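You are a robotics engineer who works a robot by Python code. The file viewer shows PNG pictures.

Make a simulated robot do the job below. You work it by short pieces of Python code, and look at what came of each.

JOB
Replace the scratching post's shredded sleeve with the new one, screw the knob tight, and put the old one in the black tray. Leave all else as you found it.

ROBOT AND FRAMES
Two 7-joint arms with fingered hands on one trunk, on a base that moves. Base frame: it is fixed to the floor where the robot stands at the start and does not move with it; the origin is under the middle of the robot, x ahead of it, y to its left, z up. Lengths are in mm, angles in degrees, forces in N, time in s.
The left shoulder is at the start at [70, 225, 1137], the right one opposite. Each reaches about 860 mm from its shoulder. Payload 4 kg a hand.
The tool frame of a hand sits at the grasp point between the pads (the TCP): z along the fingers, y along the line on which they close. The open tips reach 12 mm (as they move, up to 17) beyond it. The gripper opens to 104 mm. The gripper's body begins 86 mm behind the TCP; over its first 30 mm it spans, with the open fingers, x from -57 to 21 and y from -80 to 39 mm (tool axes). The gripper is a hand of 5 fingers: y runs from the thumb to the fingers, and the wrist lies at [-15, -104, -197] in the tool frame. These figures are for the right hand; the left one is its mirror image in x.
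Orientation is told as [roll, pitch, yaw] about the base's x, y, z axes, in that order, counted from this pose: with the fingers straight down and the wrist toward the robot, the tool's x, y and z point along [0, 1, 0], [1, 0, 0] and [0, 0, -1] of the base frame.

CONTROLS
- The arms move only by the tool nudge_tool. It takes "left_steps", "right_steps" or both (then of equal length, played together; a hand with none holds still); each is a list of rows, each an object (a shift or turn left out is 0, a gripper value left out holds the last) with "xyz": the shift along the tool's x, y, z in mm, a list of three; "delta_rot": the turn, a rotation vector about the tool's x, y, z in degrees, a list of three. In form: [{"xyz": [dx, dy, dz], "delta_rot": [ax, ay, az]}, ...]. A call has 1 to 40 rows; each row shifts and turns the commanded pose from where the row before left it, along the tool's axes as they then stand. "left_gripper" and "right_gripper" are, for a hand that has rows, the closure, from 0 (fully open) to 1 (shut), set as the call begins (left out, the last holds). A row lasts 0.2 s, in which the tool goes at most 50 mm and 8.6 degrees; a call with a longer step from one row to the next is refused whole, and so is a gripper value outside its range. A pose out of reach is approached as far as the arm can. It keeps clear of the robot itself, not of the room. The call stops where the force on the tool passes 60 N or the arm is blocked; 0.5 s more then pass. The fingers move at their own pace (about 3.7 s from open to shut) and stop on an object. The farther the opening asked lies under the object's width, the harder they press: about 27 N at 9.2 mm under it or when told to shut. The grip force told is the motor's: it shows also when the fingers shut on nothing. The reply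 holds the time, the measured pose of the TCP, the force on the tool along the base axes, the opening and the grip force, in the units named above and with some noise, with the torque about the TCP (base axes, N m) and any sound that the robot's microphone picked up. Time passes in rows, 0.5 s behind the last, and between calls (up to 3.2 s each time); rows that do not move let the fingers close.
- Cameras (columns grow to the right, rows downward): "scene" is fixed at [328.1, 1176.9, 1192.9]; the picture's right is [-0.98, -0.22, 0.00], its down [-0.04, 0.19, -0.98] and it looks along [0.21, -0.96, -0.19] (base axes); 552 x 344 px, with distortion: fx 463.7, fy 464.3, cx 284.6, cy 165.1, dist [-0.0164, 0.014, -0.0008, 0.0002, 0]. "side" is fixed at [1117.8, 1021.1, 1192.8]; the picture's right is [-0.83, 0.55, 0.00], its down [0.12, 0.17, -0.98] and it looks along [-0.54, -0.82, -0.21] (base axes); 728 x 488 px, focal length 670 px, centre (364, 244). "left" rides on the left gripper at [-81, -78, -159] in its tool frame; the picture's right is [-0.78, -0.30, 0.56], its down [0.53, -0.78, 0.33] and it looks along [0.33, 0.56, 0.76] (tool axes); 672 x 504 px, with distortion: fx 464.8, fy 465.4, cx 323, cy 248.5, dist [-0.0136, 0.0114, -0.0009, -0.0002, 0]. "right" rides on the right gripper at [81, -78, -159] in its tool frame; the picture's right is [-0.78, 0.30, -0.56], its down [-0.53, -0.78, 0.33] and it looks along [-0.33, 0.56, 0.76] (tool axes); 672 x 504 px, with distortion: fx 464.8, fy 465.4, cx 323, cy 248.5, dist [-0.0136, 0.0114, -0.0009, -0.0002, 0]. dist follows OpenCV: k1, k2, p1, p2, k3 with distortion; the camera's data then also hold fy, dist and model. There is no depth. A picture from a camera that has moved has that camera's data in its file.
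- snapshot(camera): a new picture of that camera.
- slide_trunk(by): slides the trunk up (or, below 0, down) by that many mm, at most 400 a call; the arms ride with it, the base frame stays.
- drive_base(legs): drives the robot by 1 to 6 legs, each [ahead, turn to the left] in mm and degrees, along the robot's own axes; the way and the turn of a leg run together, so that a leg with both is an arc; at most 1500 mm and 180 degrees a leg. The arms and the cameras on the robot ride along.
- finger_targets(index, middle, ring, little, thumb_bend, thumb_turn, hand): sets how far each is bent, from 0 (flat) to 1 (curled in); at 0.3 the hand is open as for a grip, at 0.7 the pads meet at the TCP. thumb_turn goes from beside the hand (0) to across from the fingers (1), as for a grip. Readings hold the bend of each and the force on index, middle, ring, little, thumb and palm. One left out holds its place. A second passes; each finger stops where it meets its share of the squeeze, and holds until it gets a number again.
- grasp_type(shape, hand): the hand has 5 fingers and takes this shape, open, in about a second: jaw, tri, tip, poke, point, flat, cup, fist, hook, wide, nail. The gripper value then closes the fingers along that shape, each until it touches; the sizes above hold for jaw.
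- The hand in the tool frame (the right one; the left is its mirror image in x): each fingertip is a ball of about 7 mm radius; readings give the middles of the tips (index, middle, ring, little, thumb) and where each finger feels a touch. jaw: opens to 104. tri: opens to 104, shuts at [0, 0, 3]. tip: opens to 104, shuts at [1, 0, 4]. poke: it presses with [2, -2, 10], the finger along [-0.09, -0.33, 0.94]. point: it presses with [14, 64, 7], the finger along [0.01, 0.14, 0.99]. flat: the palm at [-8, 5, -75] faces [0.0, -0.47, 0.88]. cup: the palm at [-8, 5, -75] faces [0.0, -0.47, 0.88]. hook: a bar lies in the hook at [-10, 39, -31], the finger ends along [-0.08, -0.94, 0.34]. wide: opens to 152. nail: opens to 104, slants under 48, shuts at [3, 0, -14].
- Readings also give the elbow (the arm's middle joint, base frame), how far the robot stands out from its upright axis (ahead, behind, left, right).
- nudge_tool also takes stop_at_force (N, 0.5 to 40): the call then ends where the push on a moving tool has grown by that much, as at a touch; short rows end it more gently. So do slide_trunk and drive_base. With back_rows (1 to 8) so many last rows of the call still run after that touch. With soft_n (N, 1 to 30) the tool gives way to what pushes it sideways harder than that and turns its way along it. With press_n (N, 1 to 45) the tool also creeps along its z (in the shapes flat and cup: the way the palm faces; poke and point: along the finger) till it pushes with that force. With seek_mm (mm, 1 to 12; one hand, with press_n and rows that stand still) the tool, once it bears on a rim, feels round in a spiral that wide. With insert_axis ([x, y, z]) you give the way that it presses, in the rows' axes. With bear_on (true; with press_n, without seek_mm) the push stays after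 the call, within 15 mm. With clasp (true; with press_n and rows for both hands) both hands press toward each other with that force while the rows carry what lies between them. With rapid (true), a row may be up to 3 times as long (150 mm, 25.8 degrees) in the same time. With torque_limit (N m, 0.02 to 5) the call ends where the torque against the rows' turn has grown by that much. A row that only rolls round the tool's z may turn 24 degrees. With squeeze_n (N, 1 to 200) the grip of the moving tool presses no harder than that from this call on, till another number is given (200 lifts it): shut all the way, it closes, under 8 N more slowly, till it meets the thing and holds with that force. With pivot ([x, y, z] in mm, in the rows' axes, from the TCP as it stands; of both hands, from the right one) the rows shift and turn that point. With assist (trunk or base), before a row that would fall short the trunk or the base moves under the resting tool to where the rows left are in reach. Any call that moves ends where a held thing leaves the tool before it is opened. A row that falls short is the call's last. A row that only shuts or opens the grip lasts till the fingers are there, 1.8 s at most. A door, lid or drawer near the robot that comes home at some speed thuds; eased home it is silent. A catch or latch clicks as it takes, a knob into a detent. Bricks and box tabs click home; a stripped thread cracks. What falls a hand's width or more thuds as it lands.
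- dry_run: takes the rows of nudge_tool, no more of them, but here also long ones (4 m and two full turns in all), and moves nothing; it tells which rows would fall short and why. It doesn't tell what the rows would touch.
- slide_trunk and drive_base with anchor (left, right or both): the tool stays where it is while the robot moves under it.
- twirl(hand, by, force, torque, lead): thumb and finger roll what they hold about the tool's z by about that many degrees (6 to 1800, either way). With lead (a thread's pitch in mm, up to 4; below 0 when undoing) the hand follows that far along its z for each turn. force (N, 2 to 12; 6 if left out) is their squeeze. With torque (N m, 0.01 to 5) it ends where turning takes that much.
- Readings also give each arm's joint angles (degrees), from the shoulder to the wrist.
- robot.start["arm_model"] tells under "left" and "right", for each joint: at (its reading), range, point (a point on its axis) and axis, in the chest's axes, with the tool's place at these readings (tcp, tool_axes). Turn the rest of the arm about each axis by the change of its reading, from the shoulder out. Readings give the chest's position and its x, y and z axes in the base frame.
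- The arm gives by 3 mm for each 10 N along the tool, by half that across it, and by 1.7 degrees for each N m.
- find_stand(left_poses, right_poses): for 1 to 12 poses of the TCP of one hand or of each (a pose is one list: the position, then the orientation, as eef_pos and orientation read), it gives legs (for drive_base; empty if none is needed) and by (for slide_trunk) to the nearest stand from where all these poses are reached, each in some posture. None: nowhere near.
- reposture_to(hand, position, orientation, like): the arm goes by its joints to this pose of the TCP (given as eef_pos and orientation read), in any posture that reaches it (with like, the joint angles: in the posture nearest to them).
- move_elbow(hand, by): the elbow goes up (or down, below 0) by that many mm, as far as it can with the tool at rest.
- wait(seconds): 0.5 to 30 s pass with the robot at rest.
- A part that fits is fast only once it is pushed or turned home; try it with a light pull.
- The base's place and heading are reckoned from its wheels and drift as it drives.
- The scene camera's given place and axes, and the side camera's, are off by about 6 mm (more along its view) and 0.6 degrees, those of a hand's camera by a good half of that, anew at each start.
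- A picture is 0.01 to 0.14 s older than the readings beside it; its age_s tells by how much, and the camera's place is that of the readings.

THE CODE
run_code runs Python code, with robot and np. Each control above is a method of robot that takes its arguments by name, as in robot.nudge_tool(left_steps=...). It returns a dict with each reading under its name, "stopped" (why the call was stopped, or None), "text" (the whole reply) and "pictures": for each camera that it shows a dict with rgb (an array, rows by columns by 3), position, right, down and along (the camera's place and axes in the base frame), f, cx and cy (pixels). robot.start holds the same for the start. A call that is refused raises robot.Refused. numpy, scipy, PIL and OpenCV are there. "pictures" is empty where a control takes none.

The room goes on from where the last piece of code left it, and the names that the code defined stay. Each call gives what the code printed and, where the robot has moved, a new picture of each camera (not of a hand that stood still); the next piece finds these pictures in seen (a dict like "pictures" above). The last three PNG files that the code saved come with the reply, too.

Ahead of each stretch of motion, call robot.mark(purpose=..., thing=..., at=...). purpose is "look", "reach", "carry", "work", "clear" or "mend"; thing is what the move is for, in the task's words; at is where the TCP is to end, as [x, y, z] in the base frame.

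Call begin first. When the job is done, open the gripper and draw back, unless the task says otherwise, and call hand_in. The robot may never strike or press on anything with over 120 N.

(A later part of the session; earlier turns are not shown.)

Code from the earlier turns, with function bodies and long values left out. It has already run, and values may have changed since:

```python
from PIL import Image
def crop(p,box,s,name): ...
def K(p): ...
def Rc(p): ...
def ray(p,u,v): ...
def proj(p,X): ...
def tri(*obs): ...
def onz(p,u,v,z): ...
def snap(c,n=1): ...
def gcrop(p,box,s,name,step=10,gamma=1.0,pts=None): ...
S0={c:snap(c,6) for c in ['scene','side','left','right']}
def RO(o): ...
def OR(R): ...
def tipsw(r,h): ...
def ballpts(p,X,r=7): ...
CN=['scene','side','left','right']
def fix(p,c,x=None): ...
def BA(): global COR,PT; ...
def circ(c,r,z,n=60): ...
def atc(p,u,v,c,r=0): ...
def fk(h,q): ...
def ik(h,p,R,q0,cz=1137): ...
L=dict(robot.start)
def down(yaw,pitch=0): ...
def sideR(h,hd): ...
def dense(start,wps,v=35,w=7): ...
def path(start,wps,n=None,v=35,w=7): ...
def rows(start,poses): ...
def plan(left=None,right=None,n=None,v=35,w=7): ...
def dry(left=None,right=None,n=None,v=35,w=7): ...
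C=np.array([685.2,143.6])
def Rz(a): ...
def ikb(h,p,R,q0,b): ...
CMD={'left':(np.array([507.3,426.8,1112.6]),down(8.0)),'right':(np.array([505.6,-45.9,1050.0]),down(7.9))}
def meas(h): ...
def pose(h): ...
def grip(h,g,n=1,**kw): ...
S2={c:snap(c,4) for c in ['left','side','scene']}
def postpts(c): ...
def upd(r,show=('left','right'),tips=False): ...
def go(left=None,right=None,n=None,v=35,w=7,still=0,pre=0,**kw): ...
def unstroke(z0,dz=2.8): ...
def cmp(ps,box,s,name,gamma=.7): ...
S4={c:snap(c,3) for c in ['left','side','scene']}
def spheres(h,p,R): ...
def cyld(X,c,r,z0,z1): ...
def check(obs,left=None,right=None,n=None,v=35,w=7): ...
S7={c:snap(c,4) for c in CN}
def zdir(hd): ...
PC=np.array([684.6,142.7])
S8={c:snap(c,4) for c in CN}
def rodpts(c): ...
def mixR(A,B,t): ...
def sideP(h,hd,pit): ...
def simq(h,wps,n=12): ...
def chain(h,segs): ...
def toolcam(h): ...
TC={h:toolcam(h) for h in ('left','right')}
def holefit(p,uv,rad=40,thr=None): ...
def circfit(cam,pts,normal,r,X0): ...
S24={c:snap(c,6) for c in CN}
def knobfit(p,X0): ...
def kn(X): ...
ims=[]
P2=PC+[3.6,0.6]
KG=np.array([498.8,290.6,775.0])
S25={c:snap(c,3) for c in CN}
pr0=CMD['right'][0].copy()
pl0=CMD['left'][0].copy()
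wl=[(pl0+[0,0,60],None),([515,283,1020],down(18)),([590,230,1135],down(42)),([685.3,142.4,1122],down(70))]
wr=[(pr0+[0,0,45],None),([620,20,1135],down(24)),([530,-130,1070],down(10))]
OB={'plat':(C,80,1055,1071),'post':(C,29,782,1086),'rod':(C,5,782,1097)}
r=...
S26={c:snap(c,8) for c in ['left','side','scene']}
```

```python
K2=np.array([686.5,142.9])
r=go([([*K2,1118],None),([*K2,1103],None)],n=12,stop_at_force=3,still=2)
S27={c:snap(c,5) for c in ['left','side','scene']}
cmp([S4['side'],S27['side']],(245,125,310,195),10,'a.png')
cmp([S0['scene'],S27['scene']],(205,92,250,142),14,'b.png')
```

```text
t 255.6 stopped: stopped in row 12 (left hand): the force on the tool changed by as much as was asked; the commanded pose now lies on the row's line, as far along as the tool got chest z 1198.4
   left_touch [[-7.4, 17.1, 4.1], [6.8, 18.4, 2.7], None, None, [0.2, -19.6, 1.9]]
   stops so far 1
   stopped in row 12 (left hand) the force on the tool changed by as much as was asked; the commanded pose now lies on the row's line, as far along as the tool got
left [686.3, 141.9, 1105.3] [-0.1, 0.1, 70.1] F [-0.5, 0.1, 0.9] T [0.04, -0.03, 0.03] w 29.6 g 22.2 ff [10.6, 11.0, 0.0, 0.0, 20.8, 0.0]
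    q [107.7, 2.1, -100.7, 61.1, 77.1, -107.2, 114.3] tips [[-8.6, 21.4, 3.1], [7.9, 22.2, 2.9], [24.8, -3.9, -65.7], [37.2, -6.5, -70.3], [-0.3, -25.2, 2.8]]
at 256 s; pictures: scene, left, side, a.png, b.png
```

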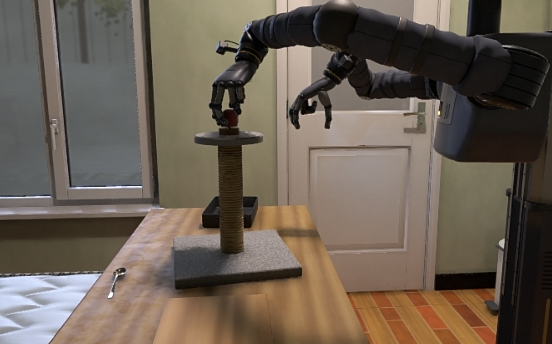

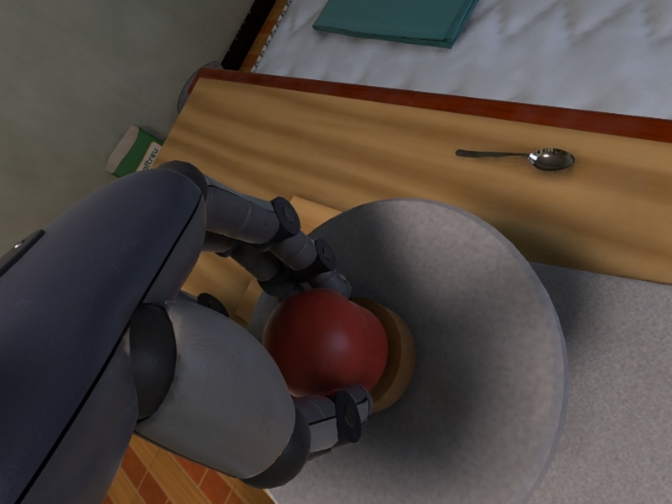

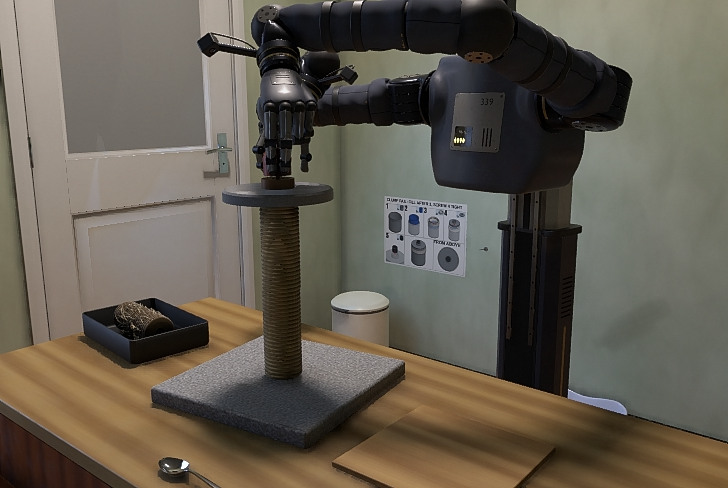

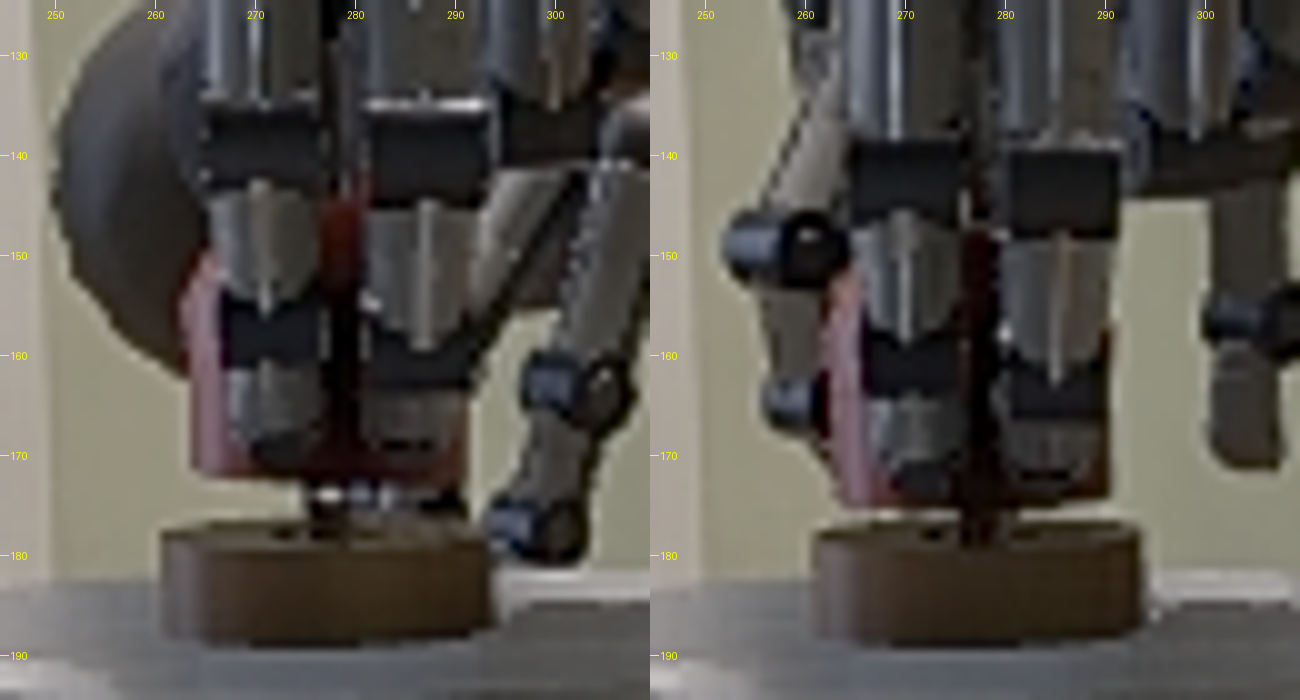

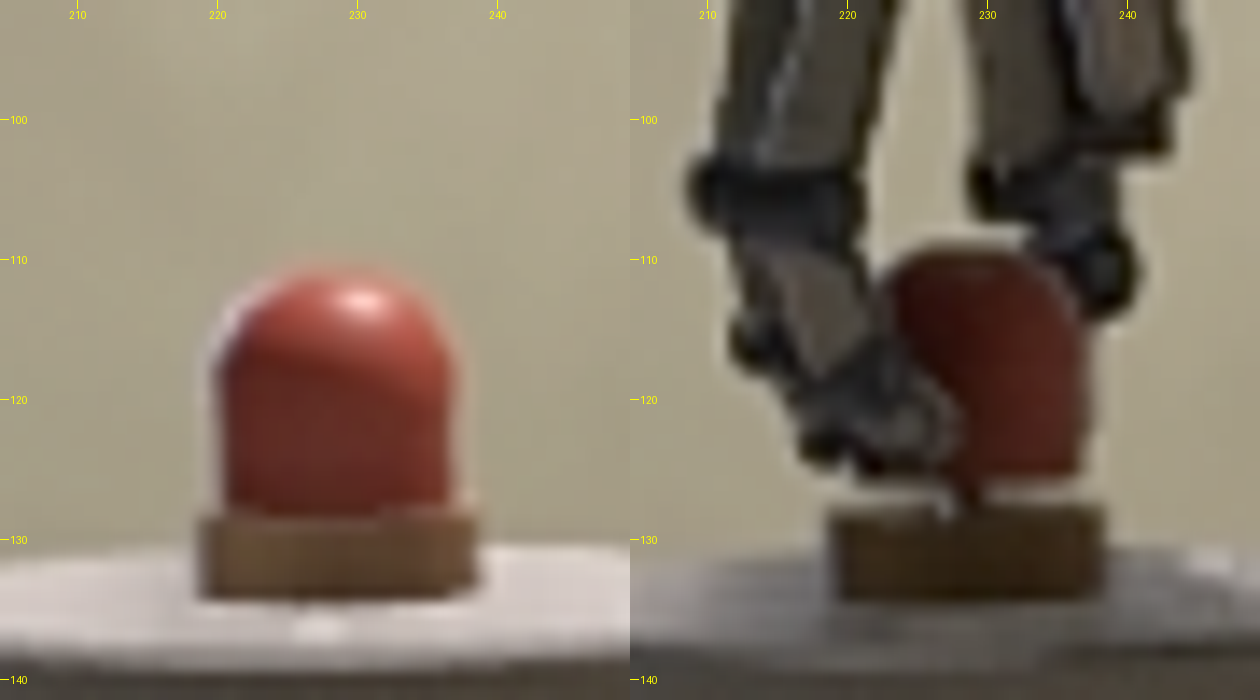

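```python
robot.mark(purpose='work',thing='knob',at=[686,142,1101])
KC=np.array([685.8,142.0])
CMD['left']=(np.array([686.2,142.5,1105.3]),down(70))
r=go([([*KC,1105.3],down(-5)),([*KC,1104.5],down(-80))],w=8.4,still=2,press_n=4,torque_limit=0.35)
S28={c:snap(c,5) for c in ['left','side','scene']}
cmp([S27['side'],S28['side']],(245,125,310,195),10,'a.png')
cmp([S27['scene'],S28['scene']],(205,92,250,142),14,'b.png')
```

```text
t 260.2 stopped: None chest z 1196.7
   left_mean force [-3.88, -1.06, 3.17]
   left_touch [[-6.6, 17.1, 4.1], [5.8, 18.0, 3.3], None, None, [-0.7, -20.6, 2.4]]
   stops so far 1
left [684.3, 141.2, 1102.9] [0.3, -0.3, -79.9] F [-3.4, -1.5, 3.2] T [0.06, 0.02, 0.01] w 29.7 g 23.4 ff [13.0, 12.8, 0.0, 0.0, 22.5, 0.0]
    q [92.2, 19.1, -72.3, 55.9, 109.9, -82.1, -49.7] tips [[-8.6, 21.4, 3.1], [7.9, 22.2, 2.9], [24.8, -3.9, -65.7], [37.2, -6.5, -70.3], [-0.6, -24.6, 3.3]]
at 260 s; pictures: scene, left, side, a.png, b.png
```

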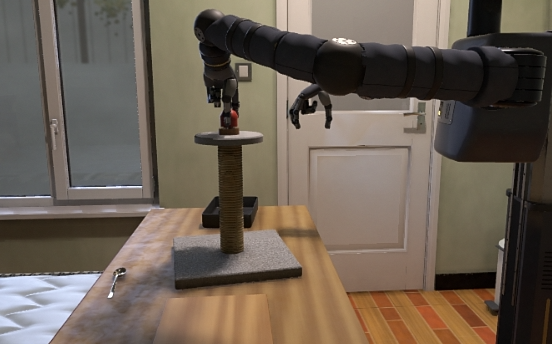

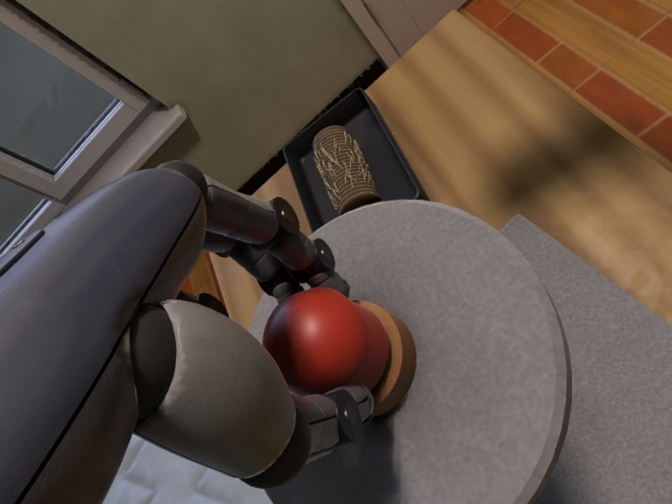

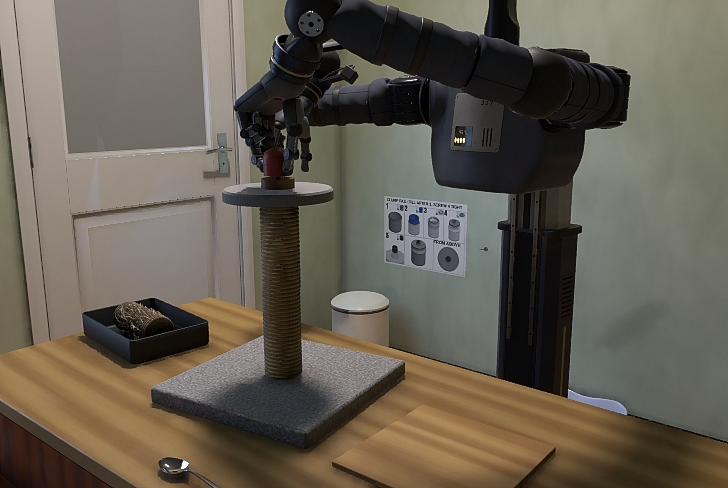

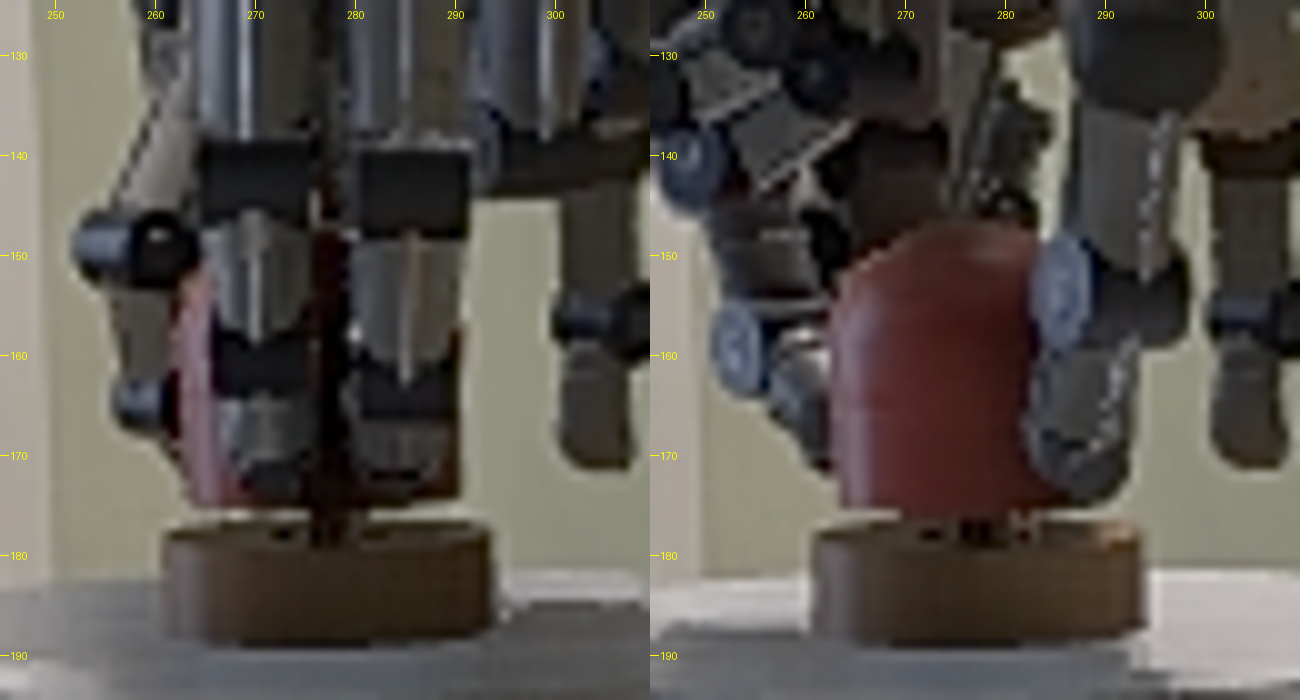

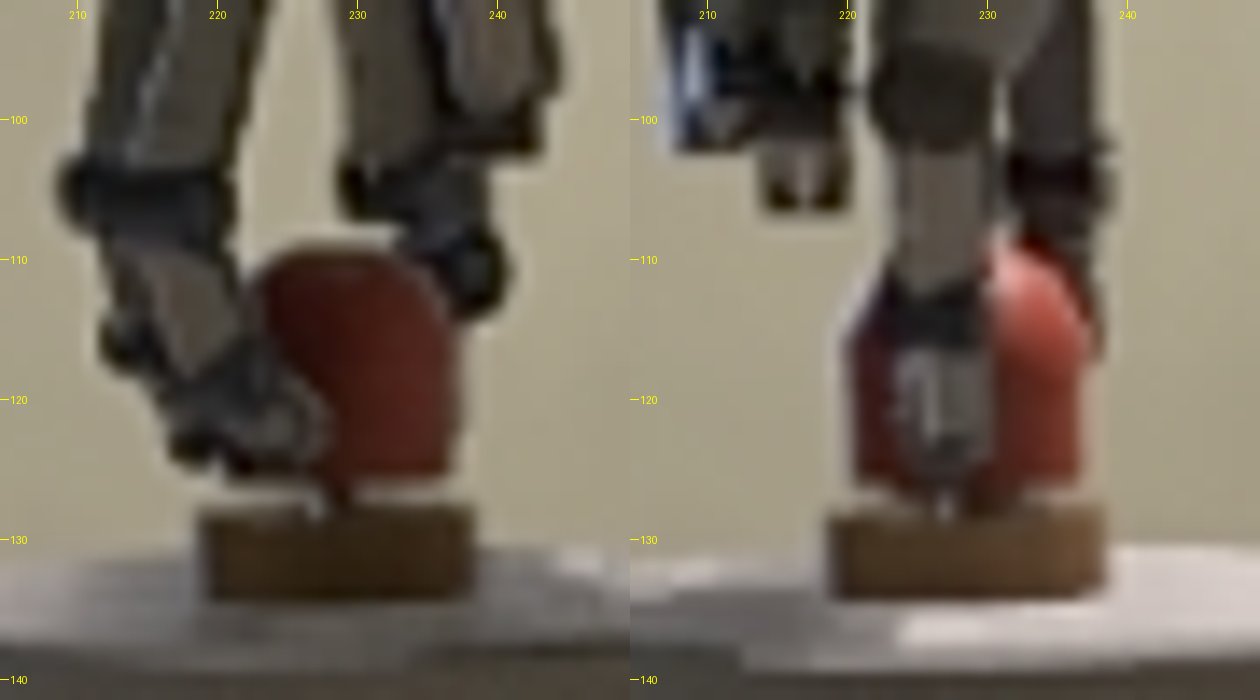

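```python
KA=np.array([686.0,142.5]); KB=np.array([684.9,141.9]); curxy=KC.copy(); done=150
def instroke(tl=0.3,g=0.79):
    global curxy,done
    zt=1101.0+max(0,5-done/360*1.25)
    CMD['left']=(np.r_[curxy,L['left_eef_pos'][2]-0.3*L['left_contact_force'][2]-0.7],down(-80))
    go([([*(KA+KB)/2,zt],down(-5)),([*KA,zt],down(70))],w=8.4,pre=1,left_gripper=0.52)
    r=go([([*(KA+KB)/2,zt-1],down(-5)),([*KB,zt-2.2],down(-80))],w=8.4,pre=2,still=2,left_gripper=g,torque_limit=tl)
    curxy=KB.copy(); done+=70-L['left_orientation'][2]; print('done',done)
    return r
for i in range(3):
    r=instroke()
    if r['stopped'] or np.linalg.norm(r['left_mean force'][:2])>6: break
S28={c:snap(c,5) for c in ['left','side','scene']}
cmp([S27['side'],S28['side']],(245,125,310,195),10,'a.png')
```

```text
t 265.7 stopped: None chest z 1197.5
   stops so far 1
left [687.5, 143.4, 1105.3] [0.2, 0.1, 70.0] F [0.6, -0.3, -0.6] T [-0.03, -0.02, -0.01] w 49.9 g 0.0 ff [0.0, 0.0, 0.0, 0.1, 0.0, 0.0]
    q [106.0, 2.2, -97.7, 60.9, 74.0, -108.9, 113.7] tips [[-9.2, 31.8, 3.6], [7.7, 32.1, 3.6], [25.1, -8.2, -54.9], [37.3, -8.3, -61.7], [0.3, -32.7, 3.2]]
   err left [ 1.5  0.9 -0.2] [-0.   0.2 -0. ]
t 271.1 stopped: None chest z 1196.8
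   left_mean force [-3.47, -1.17, 1.58]
   left_touch [[-7.4, 17.1, 4.3], [7.1, 18.7, 4.1], None, None, [0.3, -19.3, 2.4]]
   stops so far 1
left [683.5, 141.3, 1102.8] [0.3, -0.1, -79.7] F [-3.3, -0.2, 1.1] T [0.0, 0.03, 0.02] w 29.1 g 22.0 ff [10.4, 10.5, 0.0, 0.1, 20.5, 0.0]
    q [93.2, 19.7, -74.4, 56.6, 111.6, -81.2, -49.7] tips [[-9.1, 21.0, 4.8], [9.2, 22.8, 4.1], [24.6, -4.6, -65.6], [36.7, -4.9, -71.3], [1.1, -24.2, 3.3]]
   err left [-1.4 -0.6 -0.5] [-0.  -0.3  0.3]
done 299.7
t 276.6 stopped: None chest z 1197.8
   stops so far 1
left [686.3, 142.6, 1106.4] [0.0, 0.2, 70.2] F [0.1, 0.5, -0.1] T [0.0, 0.02, 0.0] w 49.6 g 0.0 ff [0.1, 0.0, 0.0, 0.1, 0.0, 0.0]
    q [107.1, 2.1, -99.3, 60.7, 75.8, -108.1, 113.9] tips [[-9.1, 31.0, 3.7], [9.3, 31.5, 4.0], [25.5, -7.4, -54.6], [37.4, -8.2, -61.6], [-0.1, -32.7, 3.5]]
   err left [0.3 0.1 1.4] [-0.2  0.1  0.2]
t 282.1 stopped: None chest z 1196.9
   left_mean force [-3.83, -0.49, -0.19]
   left_touch [[-6.0, 18.0, 3.3], [8.0, 19.5, 3.1], None, None, [1.6, -20.5, 1.2]]
   stops so far 1
left [683.5, 141.9, 1103.0] [0.0, -0.3, -79.9] F [-4.2, -1.2, 0.6] T [-0.08, -0.02, 0.03] w 29.3 g 22.6 ff [10.8, 11.8, 0.1, 0.1, 21.2, 0.0]
    q [93.6, 19.6, -75.2, 56.0, 112.7, -81.2, -50.1] tips [[-6.9, 20.8, 4.0], [8.9, 23.3, 4.4], [24.4, -5.2, -66.5], [37.1, -5.2, -70.9], [1.1, -24.3, 2.7]]
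   err left [-1.4  0.   0.2] [-0.3 -0.1  0.1]
done 449.6
t 287.6 stopped: None chest z 1197.1
   stops so far 1
left [687.8, 141.8, 1106.3] [-0.1, 0.2, 70.1] F [-0.7, -0.4, 0.2] T [0.01, -0.02, -0.01] w 49.9 g 0.1 ff [0.0, 0.0, 0.1, 0.0, 0.0, 0.0]
    q [108.0, 1.7, -100.9, 60.4, 77.4, -107.0, 113.9] tips [[-8.6, 32.2, 3.9], [8.5, 31.4, 4.0], [24.6, -6.5, -56.4], [35.8, -8.1, -61.5], [-0.1, -32.7, 3.2]]
   err left [ 1.8 -0.7  1.9] [-0.2 -0.   0.1]
t 293.2 stopped: None chest z 1198.1
   left_mean force [-7.97, 0.03, 0.16]
   left_touch [[-8.2, 18.2, 2.7], [7.4, 20.3, 4.2], None, None, [0.7, -19.9, 1.2]]
   stops so far 1
left [683.0, 141.9, 1106.1] [0.2, 0.2, -79.9] F [-7.4, -0.4, -0.5] T [-0.03, -0.01, 0.02] w 29.5 g 21.8 ff [9.8, 11.9, 0.0, 0.1, 21.4, 0.0]
    q [94.3, 19.5, -76.6, 55.9, 113.4, -80.7, -50.3] tips [[-10.4, 21.4, 4.2], [7.5, 24.7, 3.8], [25.7, -5.4, -66.2], [37.1, -4.8, -70.7], [0.8, -24.3, 3.3]]
   err left [-1.9  0.   3.9] [ 0.2 -0.2  0.1]
done 599.5
at 293 s; pictures: scene, side, a.png
```

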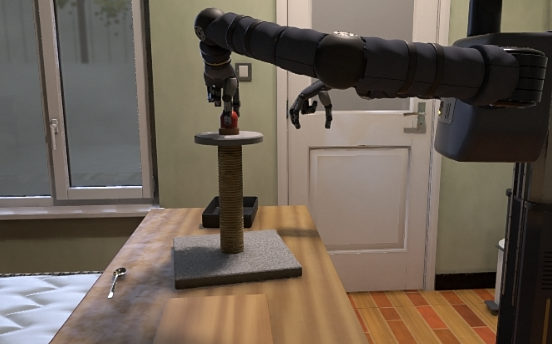

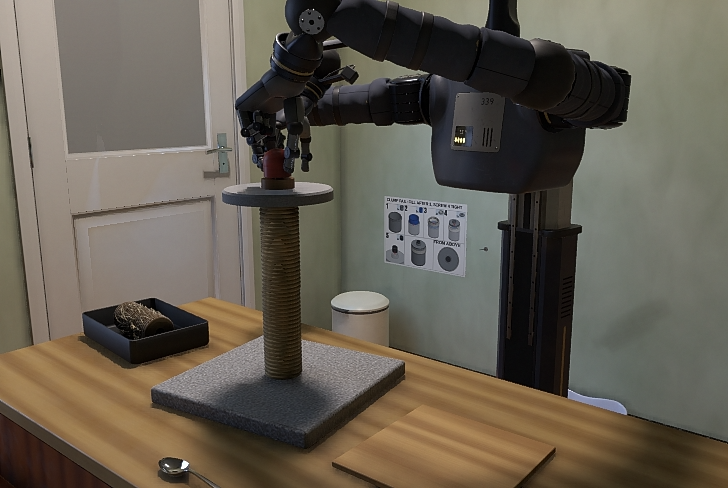

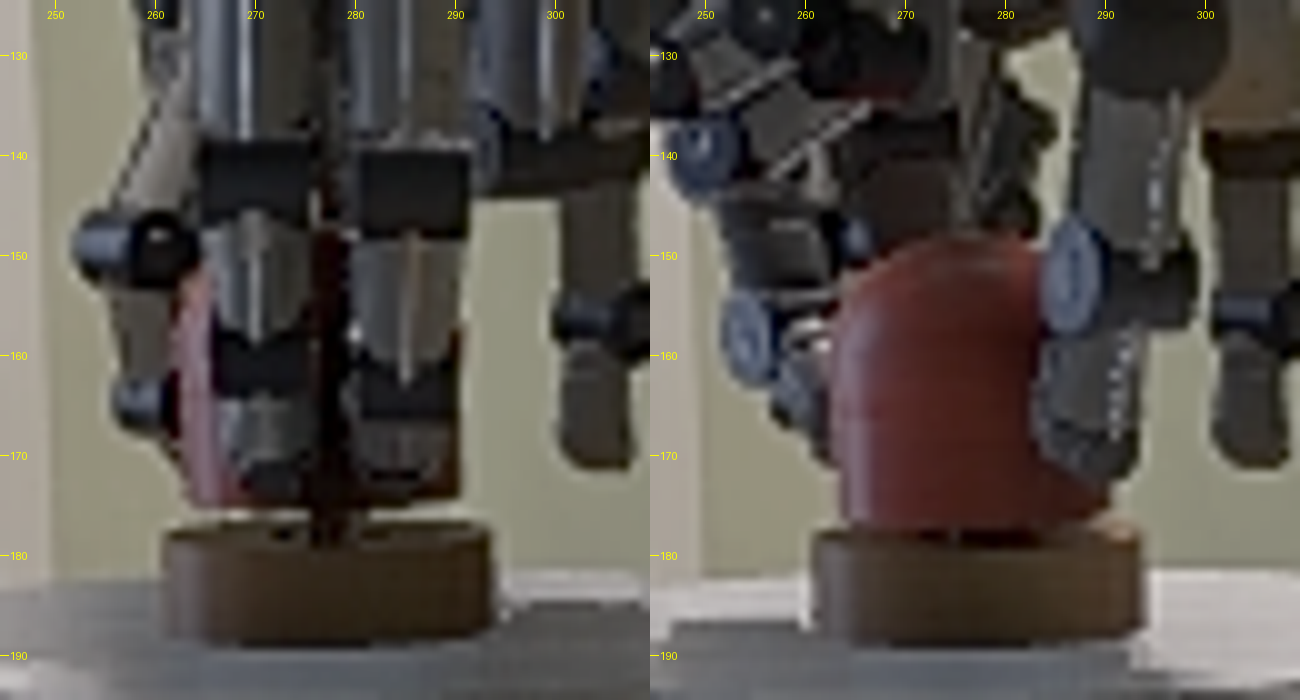

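```python
KA=np.array([684.9,142.5]); KB=np.array([684.3,141.9])
for i in range(4):
    r=instroke()
    if r['stopped'] or np.linalg.norm(r['left_mean force'][:2])>6: break
S28={c:snap(c,5) for c in ['left','side','scene']}
cmp([S0['side'],S28['side']],(245,125,310,195),10,'a.png')
```

```text
t 299.4 stopped: None chest z 1198.5
   stops so far 1
left [685.3, 142.5, 1103.7] [0.0, 0.2, 70.2] F [-0.1, -0.6, -0.8] T [-0.01, -0.02, 0.01] w 49.9 g 0.1 ff [0.0, 0.0, 0.1, 0.0, 0.0, 0.0]
    q [107.3, 2.0, -100.5, 61.1, 76.9, -107.3, 114.6] tips [[-8.8, 31.7, 3.8], [8.9, 33.5, 3.7], [24.8, -6.5, -56.1], [35.8, -8.3, -62.2], [0.1, -33.1, 3.9]]
   err left [ 0.4  0.  -0.2] [-0.2  0.1  0.2]
t 305.2 stopped: None chest z 1198.5
   left_mean force [-2.48, 0.02, 1.25]
   left_touch [[-7.2, 18.4, 4.1], [6.8, 19.4, 2.9], None, None, [-1.0, -19.3, 1.1]]
   stops so far 1
left [685.3, 143.0, 1101.9] [0.3, -0.2, -79.7] F [-2.9, 1.0, 1.7] T [-0.06, 0.02, 0.02] w 29.3 g 22.4 ff [10.8, 11.6, 0.0, 0.1, 20.9, 0.0]
    q [93.5, 19.7, -75.7, 56.3, 112.6, -80.6, -50.2] tips [[-9.6, 22.3, 3.5], [9.4, 23.1, 3.8], [25.0, -4.9, -65.7], [37.0, -4.7, -71.7], [-1.2, -24.9, 3.3]]
   err left [1.  1.1 0.2] [-0.1 -0.3  0.3]
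done 749.2
t 310.7 stopped: None chest z 1197.6
   stops so far 1
left [685.9, 141.1, 1104.2] [0.0, 0.1, 70.1] F [0.0, -0.3, 0.6] T [0.0, 0.04, 0.0] w 50.3 g 0.0 ff [0.0, 0.0, 0.0, 0.0, 0.0, 0.1]
    q [108.4, 1.8, -102.0, 61.2, 78.4, -106.5, 114.8] tips [[-8.3, 31.7, 4.1], [9.1, 31.5, 4.0], [24.6, -6.9, -55.5], [35.6, -9.2, -61.8], [0.3, -33.5, 3.1]]
   err left [ 1.  -1.4  0.8] [-0.1  0.   0.1]
t 316.3 stopped: None chest z 1196.8
   left_mean force [0.13, 1.88, -0.49]
   left_touch [[-6.8, 18.7, 3.9], [6.4, 19.1, 3.3], None, None, [-0.9, -19.1, 2.5]]
   stops so far 1
left [685.6, 142.5, 1102.3] [0.1, -0.3, -79.7] F [1.7, 2.6, 0.8] T [0.0, -0.04, 0.01] w 29.4 g 22.3 ff [9.8, 11.5, 0.0, 0.0, 21.1, 0.1]
    q [94.0, 19.9, -76.6, 56.4, 113.6, -80.1, -50.2] tips [[-9.2, 23.3, 3.9], [8.8, 22.9, 4.5], [24.6, -4.3, -66.6], [36.8, -5.4, -70.7], [-0.1, -23.9, 3.7]]
   err left [1.3 0.6 1.1] [-0.3 -0.2  0.3]
done 898.9000000000001
t 321.7 stopped: None chest z 1197.5
   stops so far 1
left [684.5, 141.9, 1103.6] [-0.1, 0.0, 70.1] F [0.1, -0.3, 1.2] T [0.01, -0.01, 0.01] w 49.6 g 0.1 ff [0.1, 0.1, 0.0, 0.0, 0.0, 0.0]
    q [108.7, 2.1, -102.7, 61.8, 79.1, -106.1, 115.2] tips [[-9.4, 31.6, 4.0], [9.1, 31.9, 3.7], [24.5, -7.1, -56.5], [37.0, -9.4, -60.9], [0.2, -32.5, 2.6]]
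   err left [-0.4 -0.6  0.7] [-0.  -0.1  0.1]
t 327.1 stopped: None chest z 1196.4
   left_mean force [1.36, 2.74, 1.42]
   left_touch [[-6.6, 18.5, 2.9], [5.7, 19.2, 3.1], None, None, [0.3, -18.4, 2.1]]
   stops so far 1
left [685.2, 141.9, 1101.7] [-0.1, -0.1, -80.0] F [0.2, 3.0, 1.8] T [-0.04, 0.0, 0.06] w 29.7 g 23.2 ff [10.8, 11.2, 0.1, 0.0, 22.6, 0.0]
    q [94.7, 19.6, -78.1, 55.7, 114.9, -80.0, -50.9] tips [[-8.9, 21.8, 3.8], [8.9, 21.4, 2.5], [24.7, -4.1, -67.1], [36.8, -5.6, -70.7], [-0.2, -23.5, 3.4]]
   err left [0.9 0.  1. ] [-0.1  0.1 -0. ]
done 1048.9
t 332.6 stopped: None chest z 1197.9
   stops so far 1
left [683.3, 142.2, 1102.9] [0.0, 0.2, 70.2] F [0.3, -0.5, -0.6] T [0.0, 0.0, -0.01] w 49.8 g 0.0 ff [0.1, 0.0, 0.0, 0.0, 0.0, 0.0]
    q [109.4, 1.8, -104.0, 61.5, 80.3, -105.4, 115.1] tips [[-8.7, 31.2, 3.8], [8.5, 32.2, 4.1], [24.4, -6.9, -54.9], [35.7, -8.4, -62.6], [-0.4, -33.0, 2.6]]
   err left [-1.6 -0.3  0.5] [-0.2  0.1  0.2]
t 338.1 stopped: None chest z 1198.8
   left_mean force [-0.92, -0.07, -0.31]
   left_touch [[-5.7, 18.0, 3.9], [7.2, 18.4, 4.2], None, None, [0.2, -20.3, 2.0]]
   stops so far 1
left [684.4, 141.3, 1102.0] [0.2, -0.5, -80.0] F [-0.5, 0.4, 0.1] T [-0.02, -0.04, 0.05] w 29.0 g 20.4 ff [9.5, 10.6, 0.1, 0.1, 19.3, 0.1]
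    q [94.3, 20.0, -77.8, 56.3, 114.7, -79.6, -50.8] tips [[-9.3, 22.2, 3.5], [9.5, 22.4, 4.7], [25.4, -5.3, -65.8], [37.2, -4.7, -71.1], [0.2, -24.2, 2.6]]
   err left [ 0.1 -0.6  1.8] [-0.5 -0.3  0. ]
done 1198.9
at 338 s; pictures: scene, left, side, a.png
```

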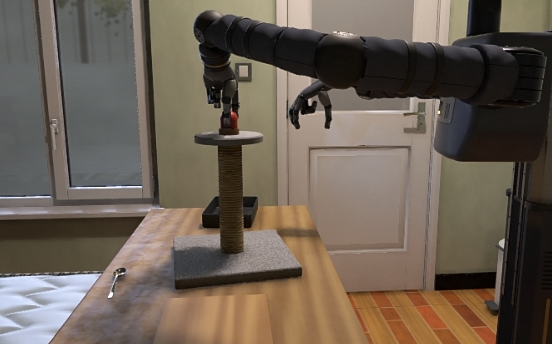

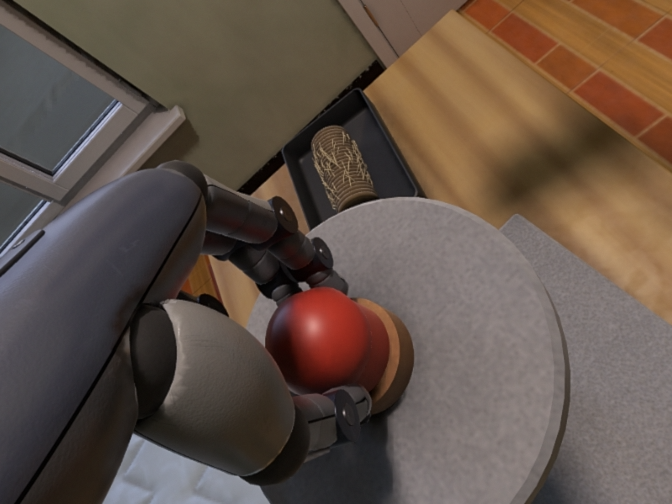

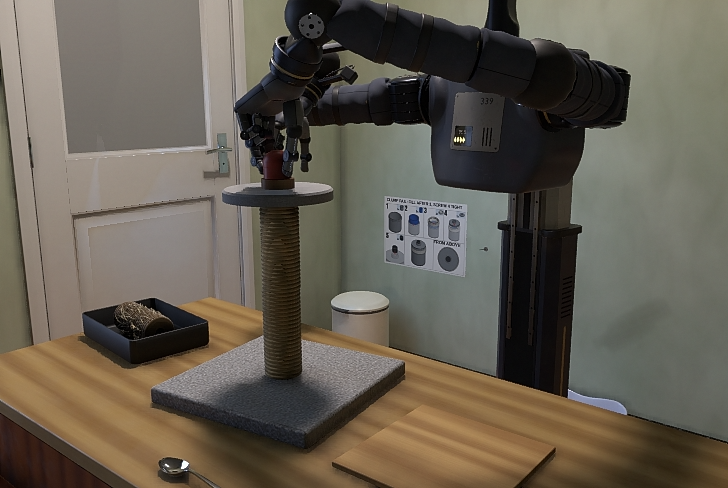

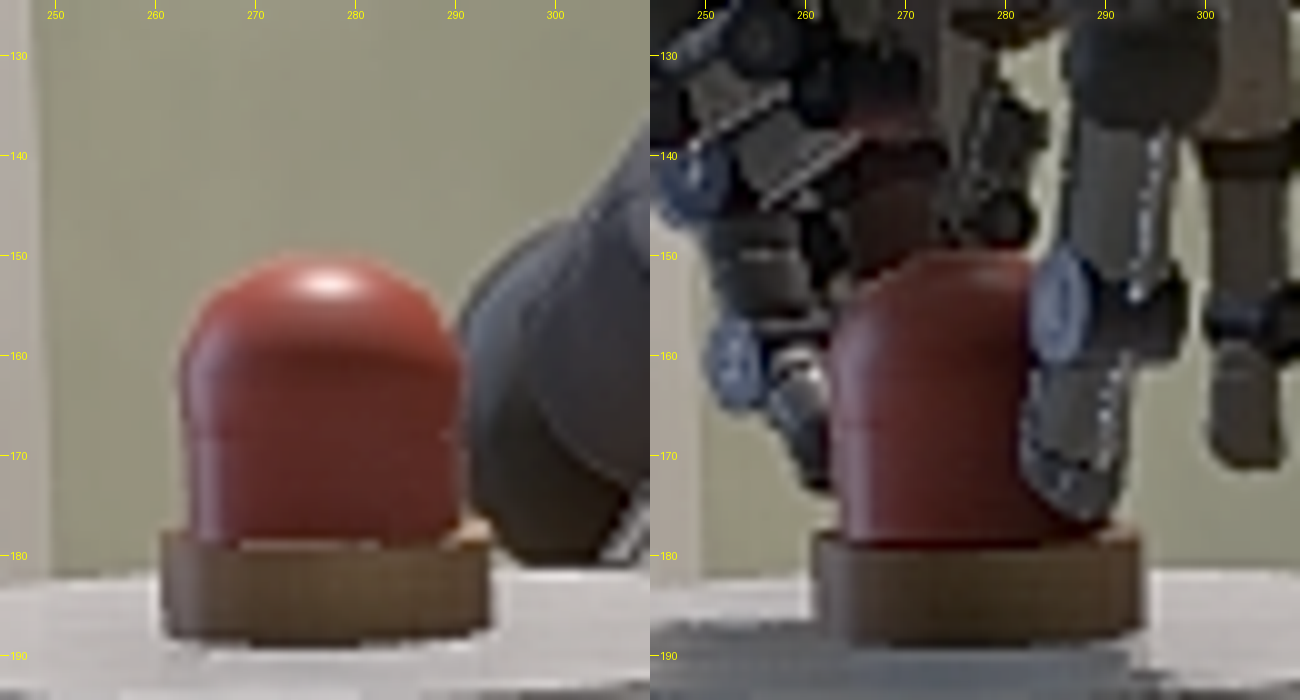

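```python
def instroke(tl=0.3,g=0.79,w=8.4):
    global curxy,done
    zt=1102.6
    CMD['left']=(np.r_[curxy,L['left_eef_pos'][2]-0.3*L['left_contact_force'][2]-0.9],down(-80))
    go([([*(KA+KB)/2,zt],down(-5)),([*KA,zt],down(70))],w=8.4,pre=1,left_gripper=0.52)
    r=go([([*(KA+KB)/2,zt-1],down(-5)),([*KB,zt-2.2],down(-80))],w=w,pre=2,still=2,left_gripper=g,torque_limit=tl)
    curxy=KB.copy(); done+=70-L['left_orientation'][2]; print('done',done)
    return r
r=instroke(tl=0.2)
if not r['stopped'] and abs(r['left_wrist_torque'][2])<0.15 and np.linalg.norm(r['left_mean force'][:2])<6:
    r=instroke(tl=0.25,g=0.83,w=4.6)
print(r['text'][-400:])
S29={c:snap(c,5) for c in ['left','side','scene']}
cmp([S0['side'],S29['side']],(245,125,310,195),10,'a.png')
cmp([S0['side'],S29['side']],(140,320,420,460),2.5,'b.png')
```

```text
t 343.5 stopped: None chest z 1197.9
   stops so far 1
left [685.9, 140.9, 1103.3] [0.2, 0.1, 70.0] F [-0.8, -0.3, 0.1] T [0.01, 0.0, -0.03] w 50.0 g 0.1 ff [0.1, 0.0, 0.0, 0.0, 0.0, 0.1]
    q [110.5, 1.1, -106.2, 61.0, 82.5, -104.1, 115.0] tips [[-7.9, 31.9, 4.2], [9.8, 32.0, 4.2], [24.7, -6.4, -54.6], [36.1, -8.6, -61.8], [-0.4, -32.9, 2.7]]
   err left [ 1.  -1.6  0.7] [-0.   0.2 -0. ]
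t 349.4 stopped: None chest z 1196.1
   left_mean force [-0.92, 0.51, 0.29]
   left_touch [[-5.5, 18.1, 4.6], [6.7, 19.2, 3.9], None, None, [0.5, -20.7, 1.4]]
   stops so far 1
left [684.4, 141.6, 1100.7] [-0.2, -0.4, -79.6] F [-0.8, -0.7, 0.0] T [-0.07, 0.02, 0.03] w 30.9 g 18.0 ff [8.4, 9.3, 0.0, 0.0, 15.9, 0.1]
    q [95.3, 20.1, -79.6, 56.2, 116.3, -79.0, -50.8] tips [[-7.3, 21.4, 3.8], [8.8, 22.8, 3.6], [24.6, -3.6, -65.0], [36.7, -5.5, -70.5], [1.1, -23.1, 3.1]]
   err left [ 0.1 -0.3  0.3] [-0.4  0.1  0.4]
done 1348.5
t 354.9 stopped: None chest z 1197.9
   stops so far 1
left [687.1, 141.1, 1102.8] [-0.1, 0.2, 70.0] F [-0.4, 0.0, 0.2] T [0.0, 0.02, 0.01] w 49.8 g 0.0 ff [0.0, 0.1, 0.0, 0.1, 0.0, 0.0]
    q [111.4, 1.0, -107.8, 61.2, 84.1, -103.0, 115.1] tips [[-8.7, 30.7, 3.7], [8.9, 31.3, 4.0], [24.6, -7.4, -55.6], [37.2, -7.3, -61.9], [-0.2, -33.2, 3.2]]
   err left [ 2.2 -1.4  0.2] [-0.2 -0.   0. ]
t 365.4 stopped: None chest z 1198.2
   left_mean force [-0.57, 0.35, 2.65]
   left_touch [[-5.5, 18.4, 3.6], [8.5, 18.7, 4.3], None, None, [1.2, -20.1, 1.9]]
   stops so far 1
left [683.3, 142.1, 1101.9] [0.2, -0.3, -79.6] F [-2.2, -1.6, 0.8] T [-0.08, -0.02, 0.22] w 27.5 g 26.3 ff [14.1, 17.1, 0.0, 0.0, 27.1, 0.0]
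    q [95.5, 20.5, -80.3, 57.0, 116.6, -78.2, -50.7] tips [[-7.8, 20.5, 3.9], [10.7, 22.4, 3.9], [25.0, -5.7, -64.9], [36.5, -6.0, -71.1], [-0.2, -23.3, 2.7]]
   err left [-1.   0.2  1.5] [-0.3 -0.2  0.4]
done 1498.1
 59.3, -62.9, 136.3, 65.0, -94.5, 68.5]
right_elbow: [389.2, -451.5, 1175.0]
left joints allow a turn about the tool's z of: [30.0, -180.0]
trunk travel left (down, up): [-693.0, 247.0]
robot x, y, heading: [67.4, 5.8, 8.0]
stands out: [692.0, 270.0, 395.0, 571.0]
chest position: [68.4, 5.1, 1198.2]
chest axes: [[0.9904, 0.1383, 0.0004], [-0.1383, 0.9904, 0.0], [-0.0004, 0.0, 1.0]]
stops so far: 1
at 365 s; pictures: scene, side, a.png, b.png
```

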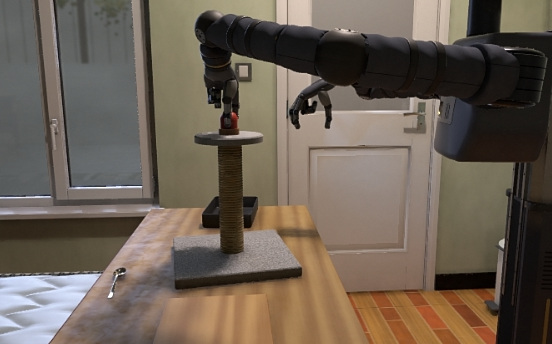

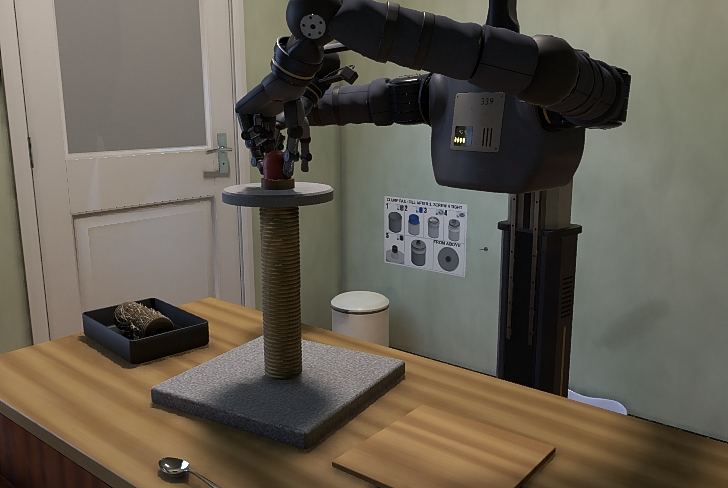

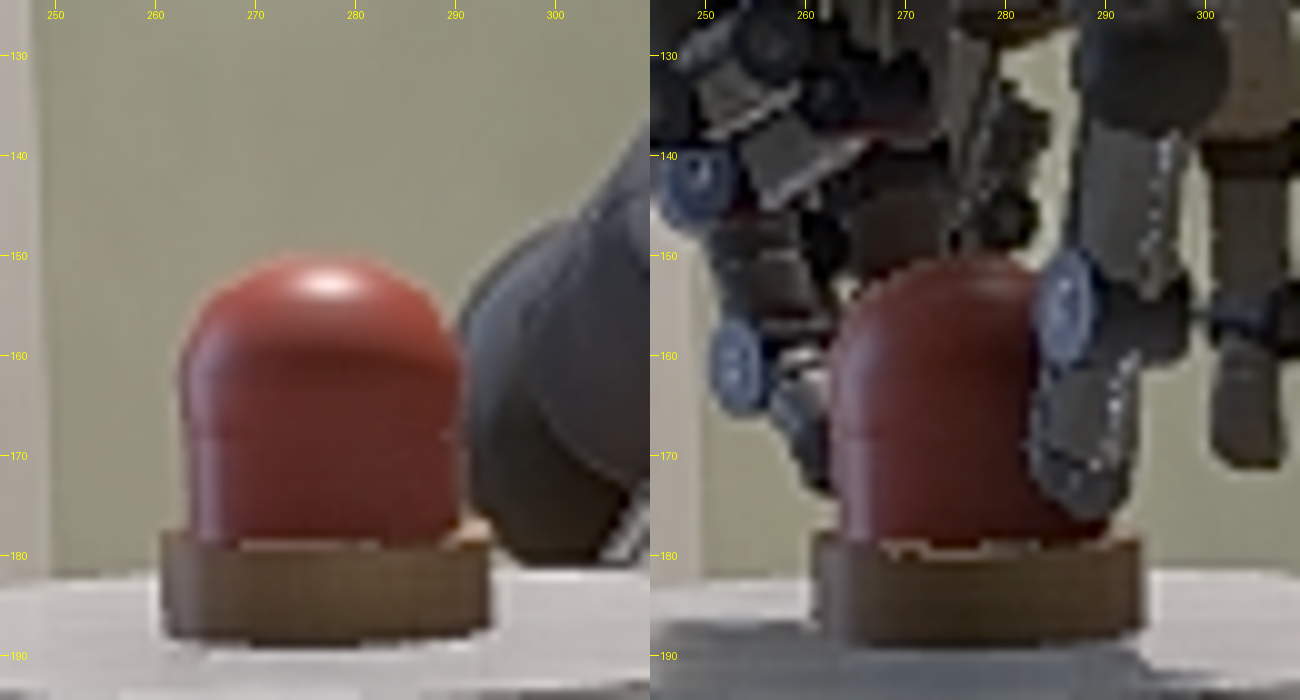

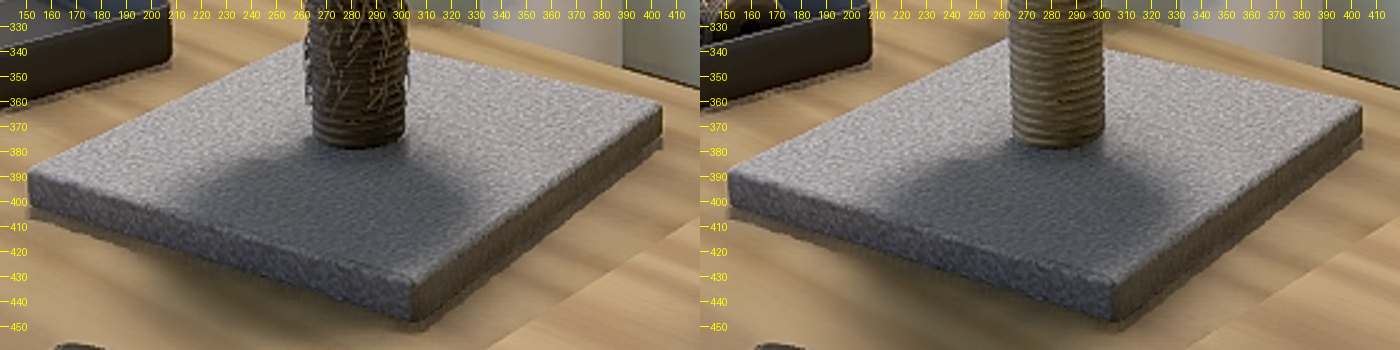

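```python
p0=CMD['left'][0]
r=go([(p0,down(-96))],n=8,still=2,torque_limit=0.35)
```

```text
t 367.5 stopped: None chest z 1198.2
   left_mean force [-3.13, -0.26, 1.23]
   left_touch [[-5.6, 18.2, 3.4], [6.4, 19.3, 4.0], None, None, [0.0, -20.0, 2.6]]
   stops so far 1
left [683.7, 142.3, 1101.8] [-0.1, -0.3, -95.3] F [-3.4, -0.9, 1.0] T [-0.11, 0.0, 0.35] w 27.6 g 26.9 ff [13.9, 18.6, 0.0, 0.1, 28.1, 0.0]
    q [95.1, 13.0, -77.5, 42.2, 119.0, -90.9, -69.6] tips [[-7.8, 20.5, 3.9], [8.6, 22.3, 4.6], [25.0, -5.7, -64.9], [36.5, -6.0, -71.1], [-0.2, -23.3, 2.7]]
   err left [-0.6  0.4  1.4] [-0.3  0.1  0.7]
at 368 s; pictures: scene, left, side
```

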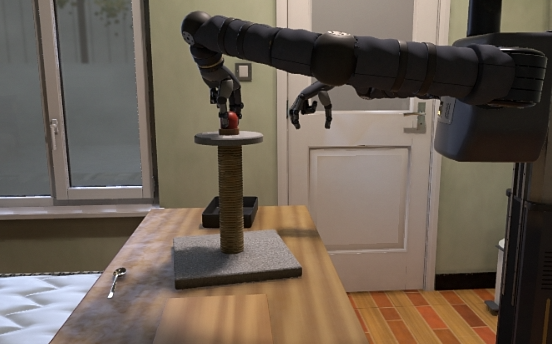

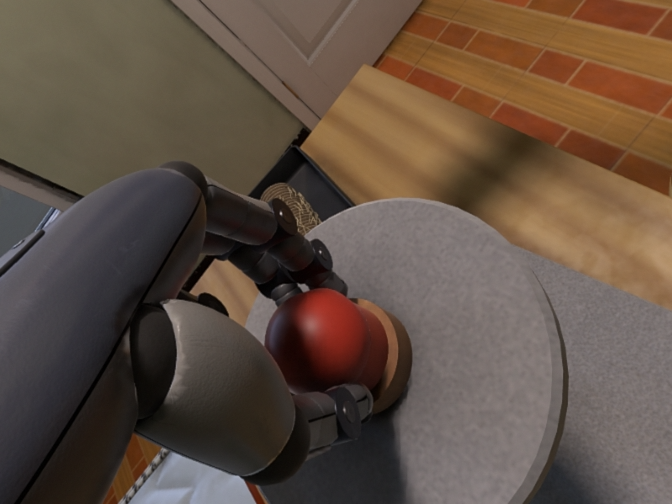

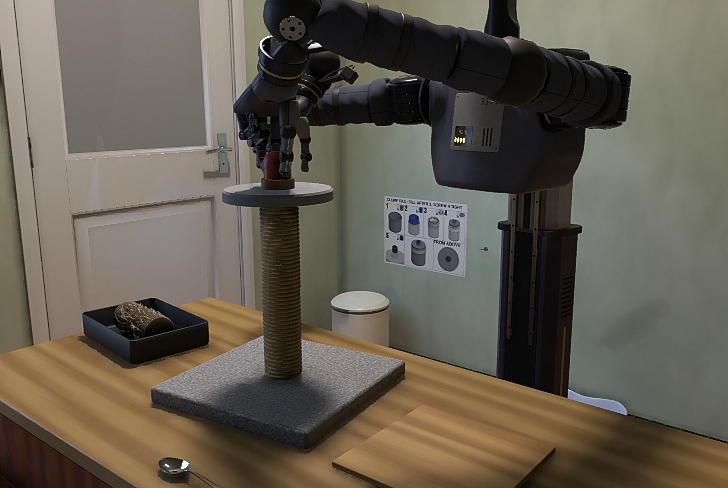

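```python
pm=np.r_[KB+[0.0,0.2],1101.6]
r=go([(pm,down(-15))],w=8.4,pre=1,left_gripper=0.52)
r=go([(np.r_[KB+[-0.3,0],1100.8],down(-85))],w=3.2,pre=3,still=2,left_gripper=0.86,torque_limit=0.7)
print([k for k in r if k not in robot.start])
S30={c:snap(c,5) for c in ['left','side','scene']}
cmp([S0['side'],S30['side']],(140,320,420,460),2.5,'b.png')
```

```text
t 371.4 stopped: None chest z 1198.2
   stops so far 1
left [686.4, 142.0, 1100.4] [-0.2, -0.2, -14.9] F [0.2, 0.1, 0.4] T [-0.01, -0.02, 0.02] w 50.1 g 0.0 ff [0.1, 0.1, 0.0, 0.0, 0.0, 0.0]
    q [109.4, 26.9, -100.7, 86.2, 83.9, -59.7, 41.2] tips [[-9.4, 32.0, 4.0], [7.4, 32.1, 4.2], [25.0, -7.0, -54.6], [35.5, -8.3, -61.4], [-0.4, -33.0, 3.1]]
   err left [ 2.1 -0.1 -1.2] [-0.2 -0.1  0.1]
t 380.4 stopped: None chest z 1197.3
   left_mean force [16.12, -1.66, 2.28]
   left_touch [[-9.1, 18.5, 4.4], [3.6, 7.6, 0.7], None, None, [2.9, -13.1, 0.5]]
   stops so far 1
left [692.7, 140.0, 1103.1] [0.4, -0.6, -84.5] F [15.8, -2.1, 2.4] T [-0.03, -0.05, 0.13] w 16.9 g 6.7 ff [9.7, 3.1, 0.0, 0.0, 8.9, 0.1]
    q [96.0, 17.5, -80.7, 50.9, 119.0, -81.6, -58.0] tips [[-8.2, 22.1, 6.4], [9.2, 10.2, 2.0], [24.9, -3.4, -65.0], [37.0, -5.8, -70.9], [7.1, -16.5, 1.8]]
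   err left [ 8.7 -1.9  2.3] [-0.6 -0.5  0.5]
['left_mean force', 'left_touch', 'right_mean force', "left joints allow a turn about the tool's z of", 'stops so far']
at 380 s; pictures: scene, right, left, side, b.png
```

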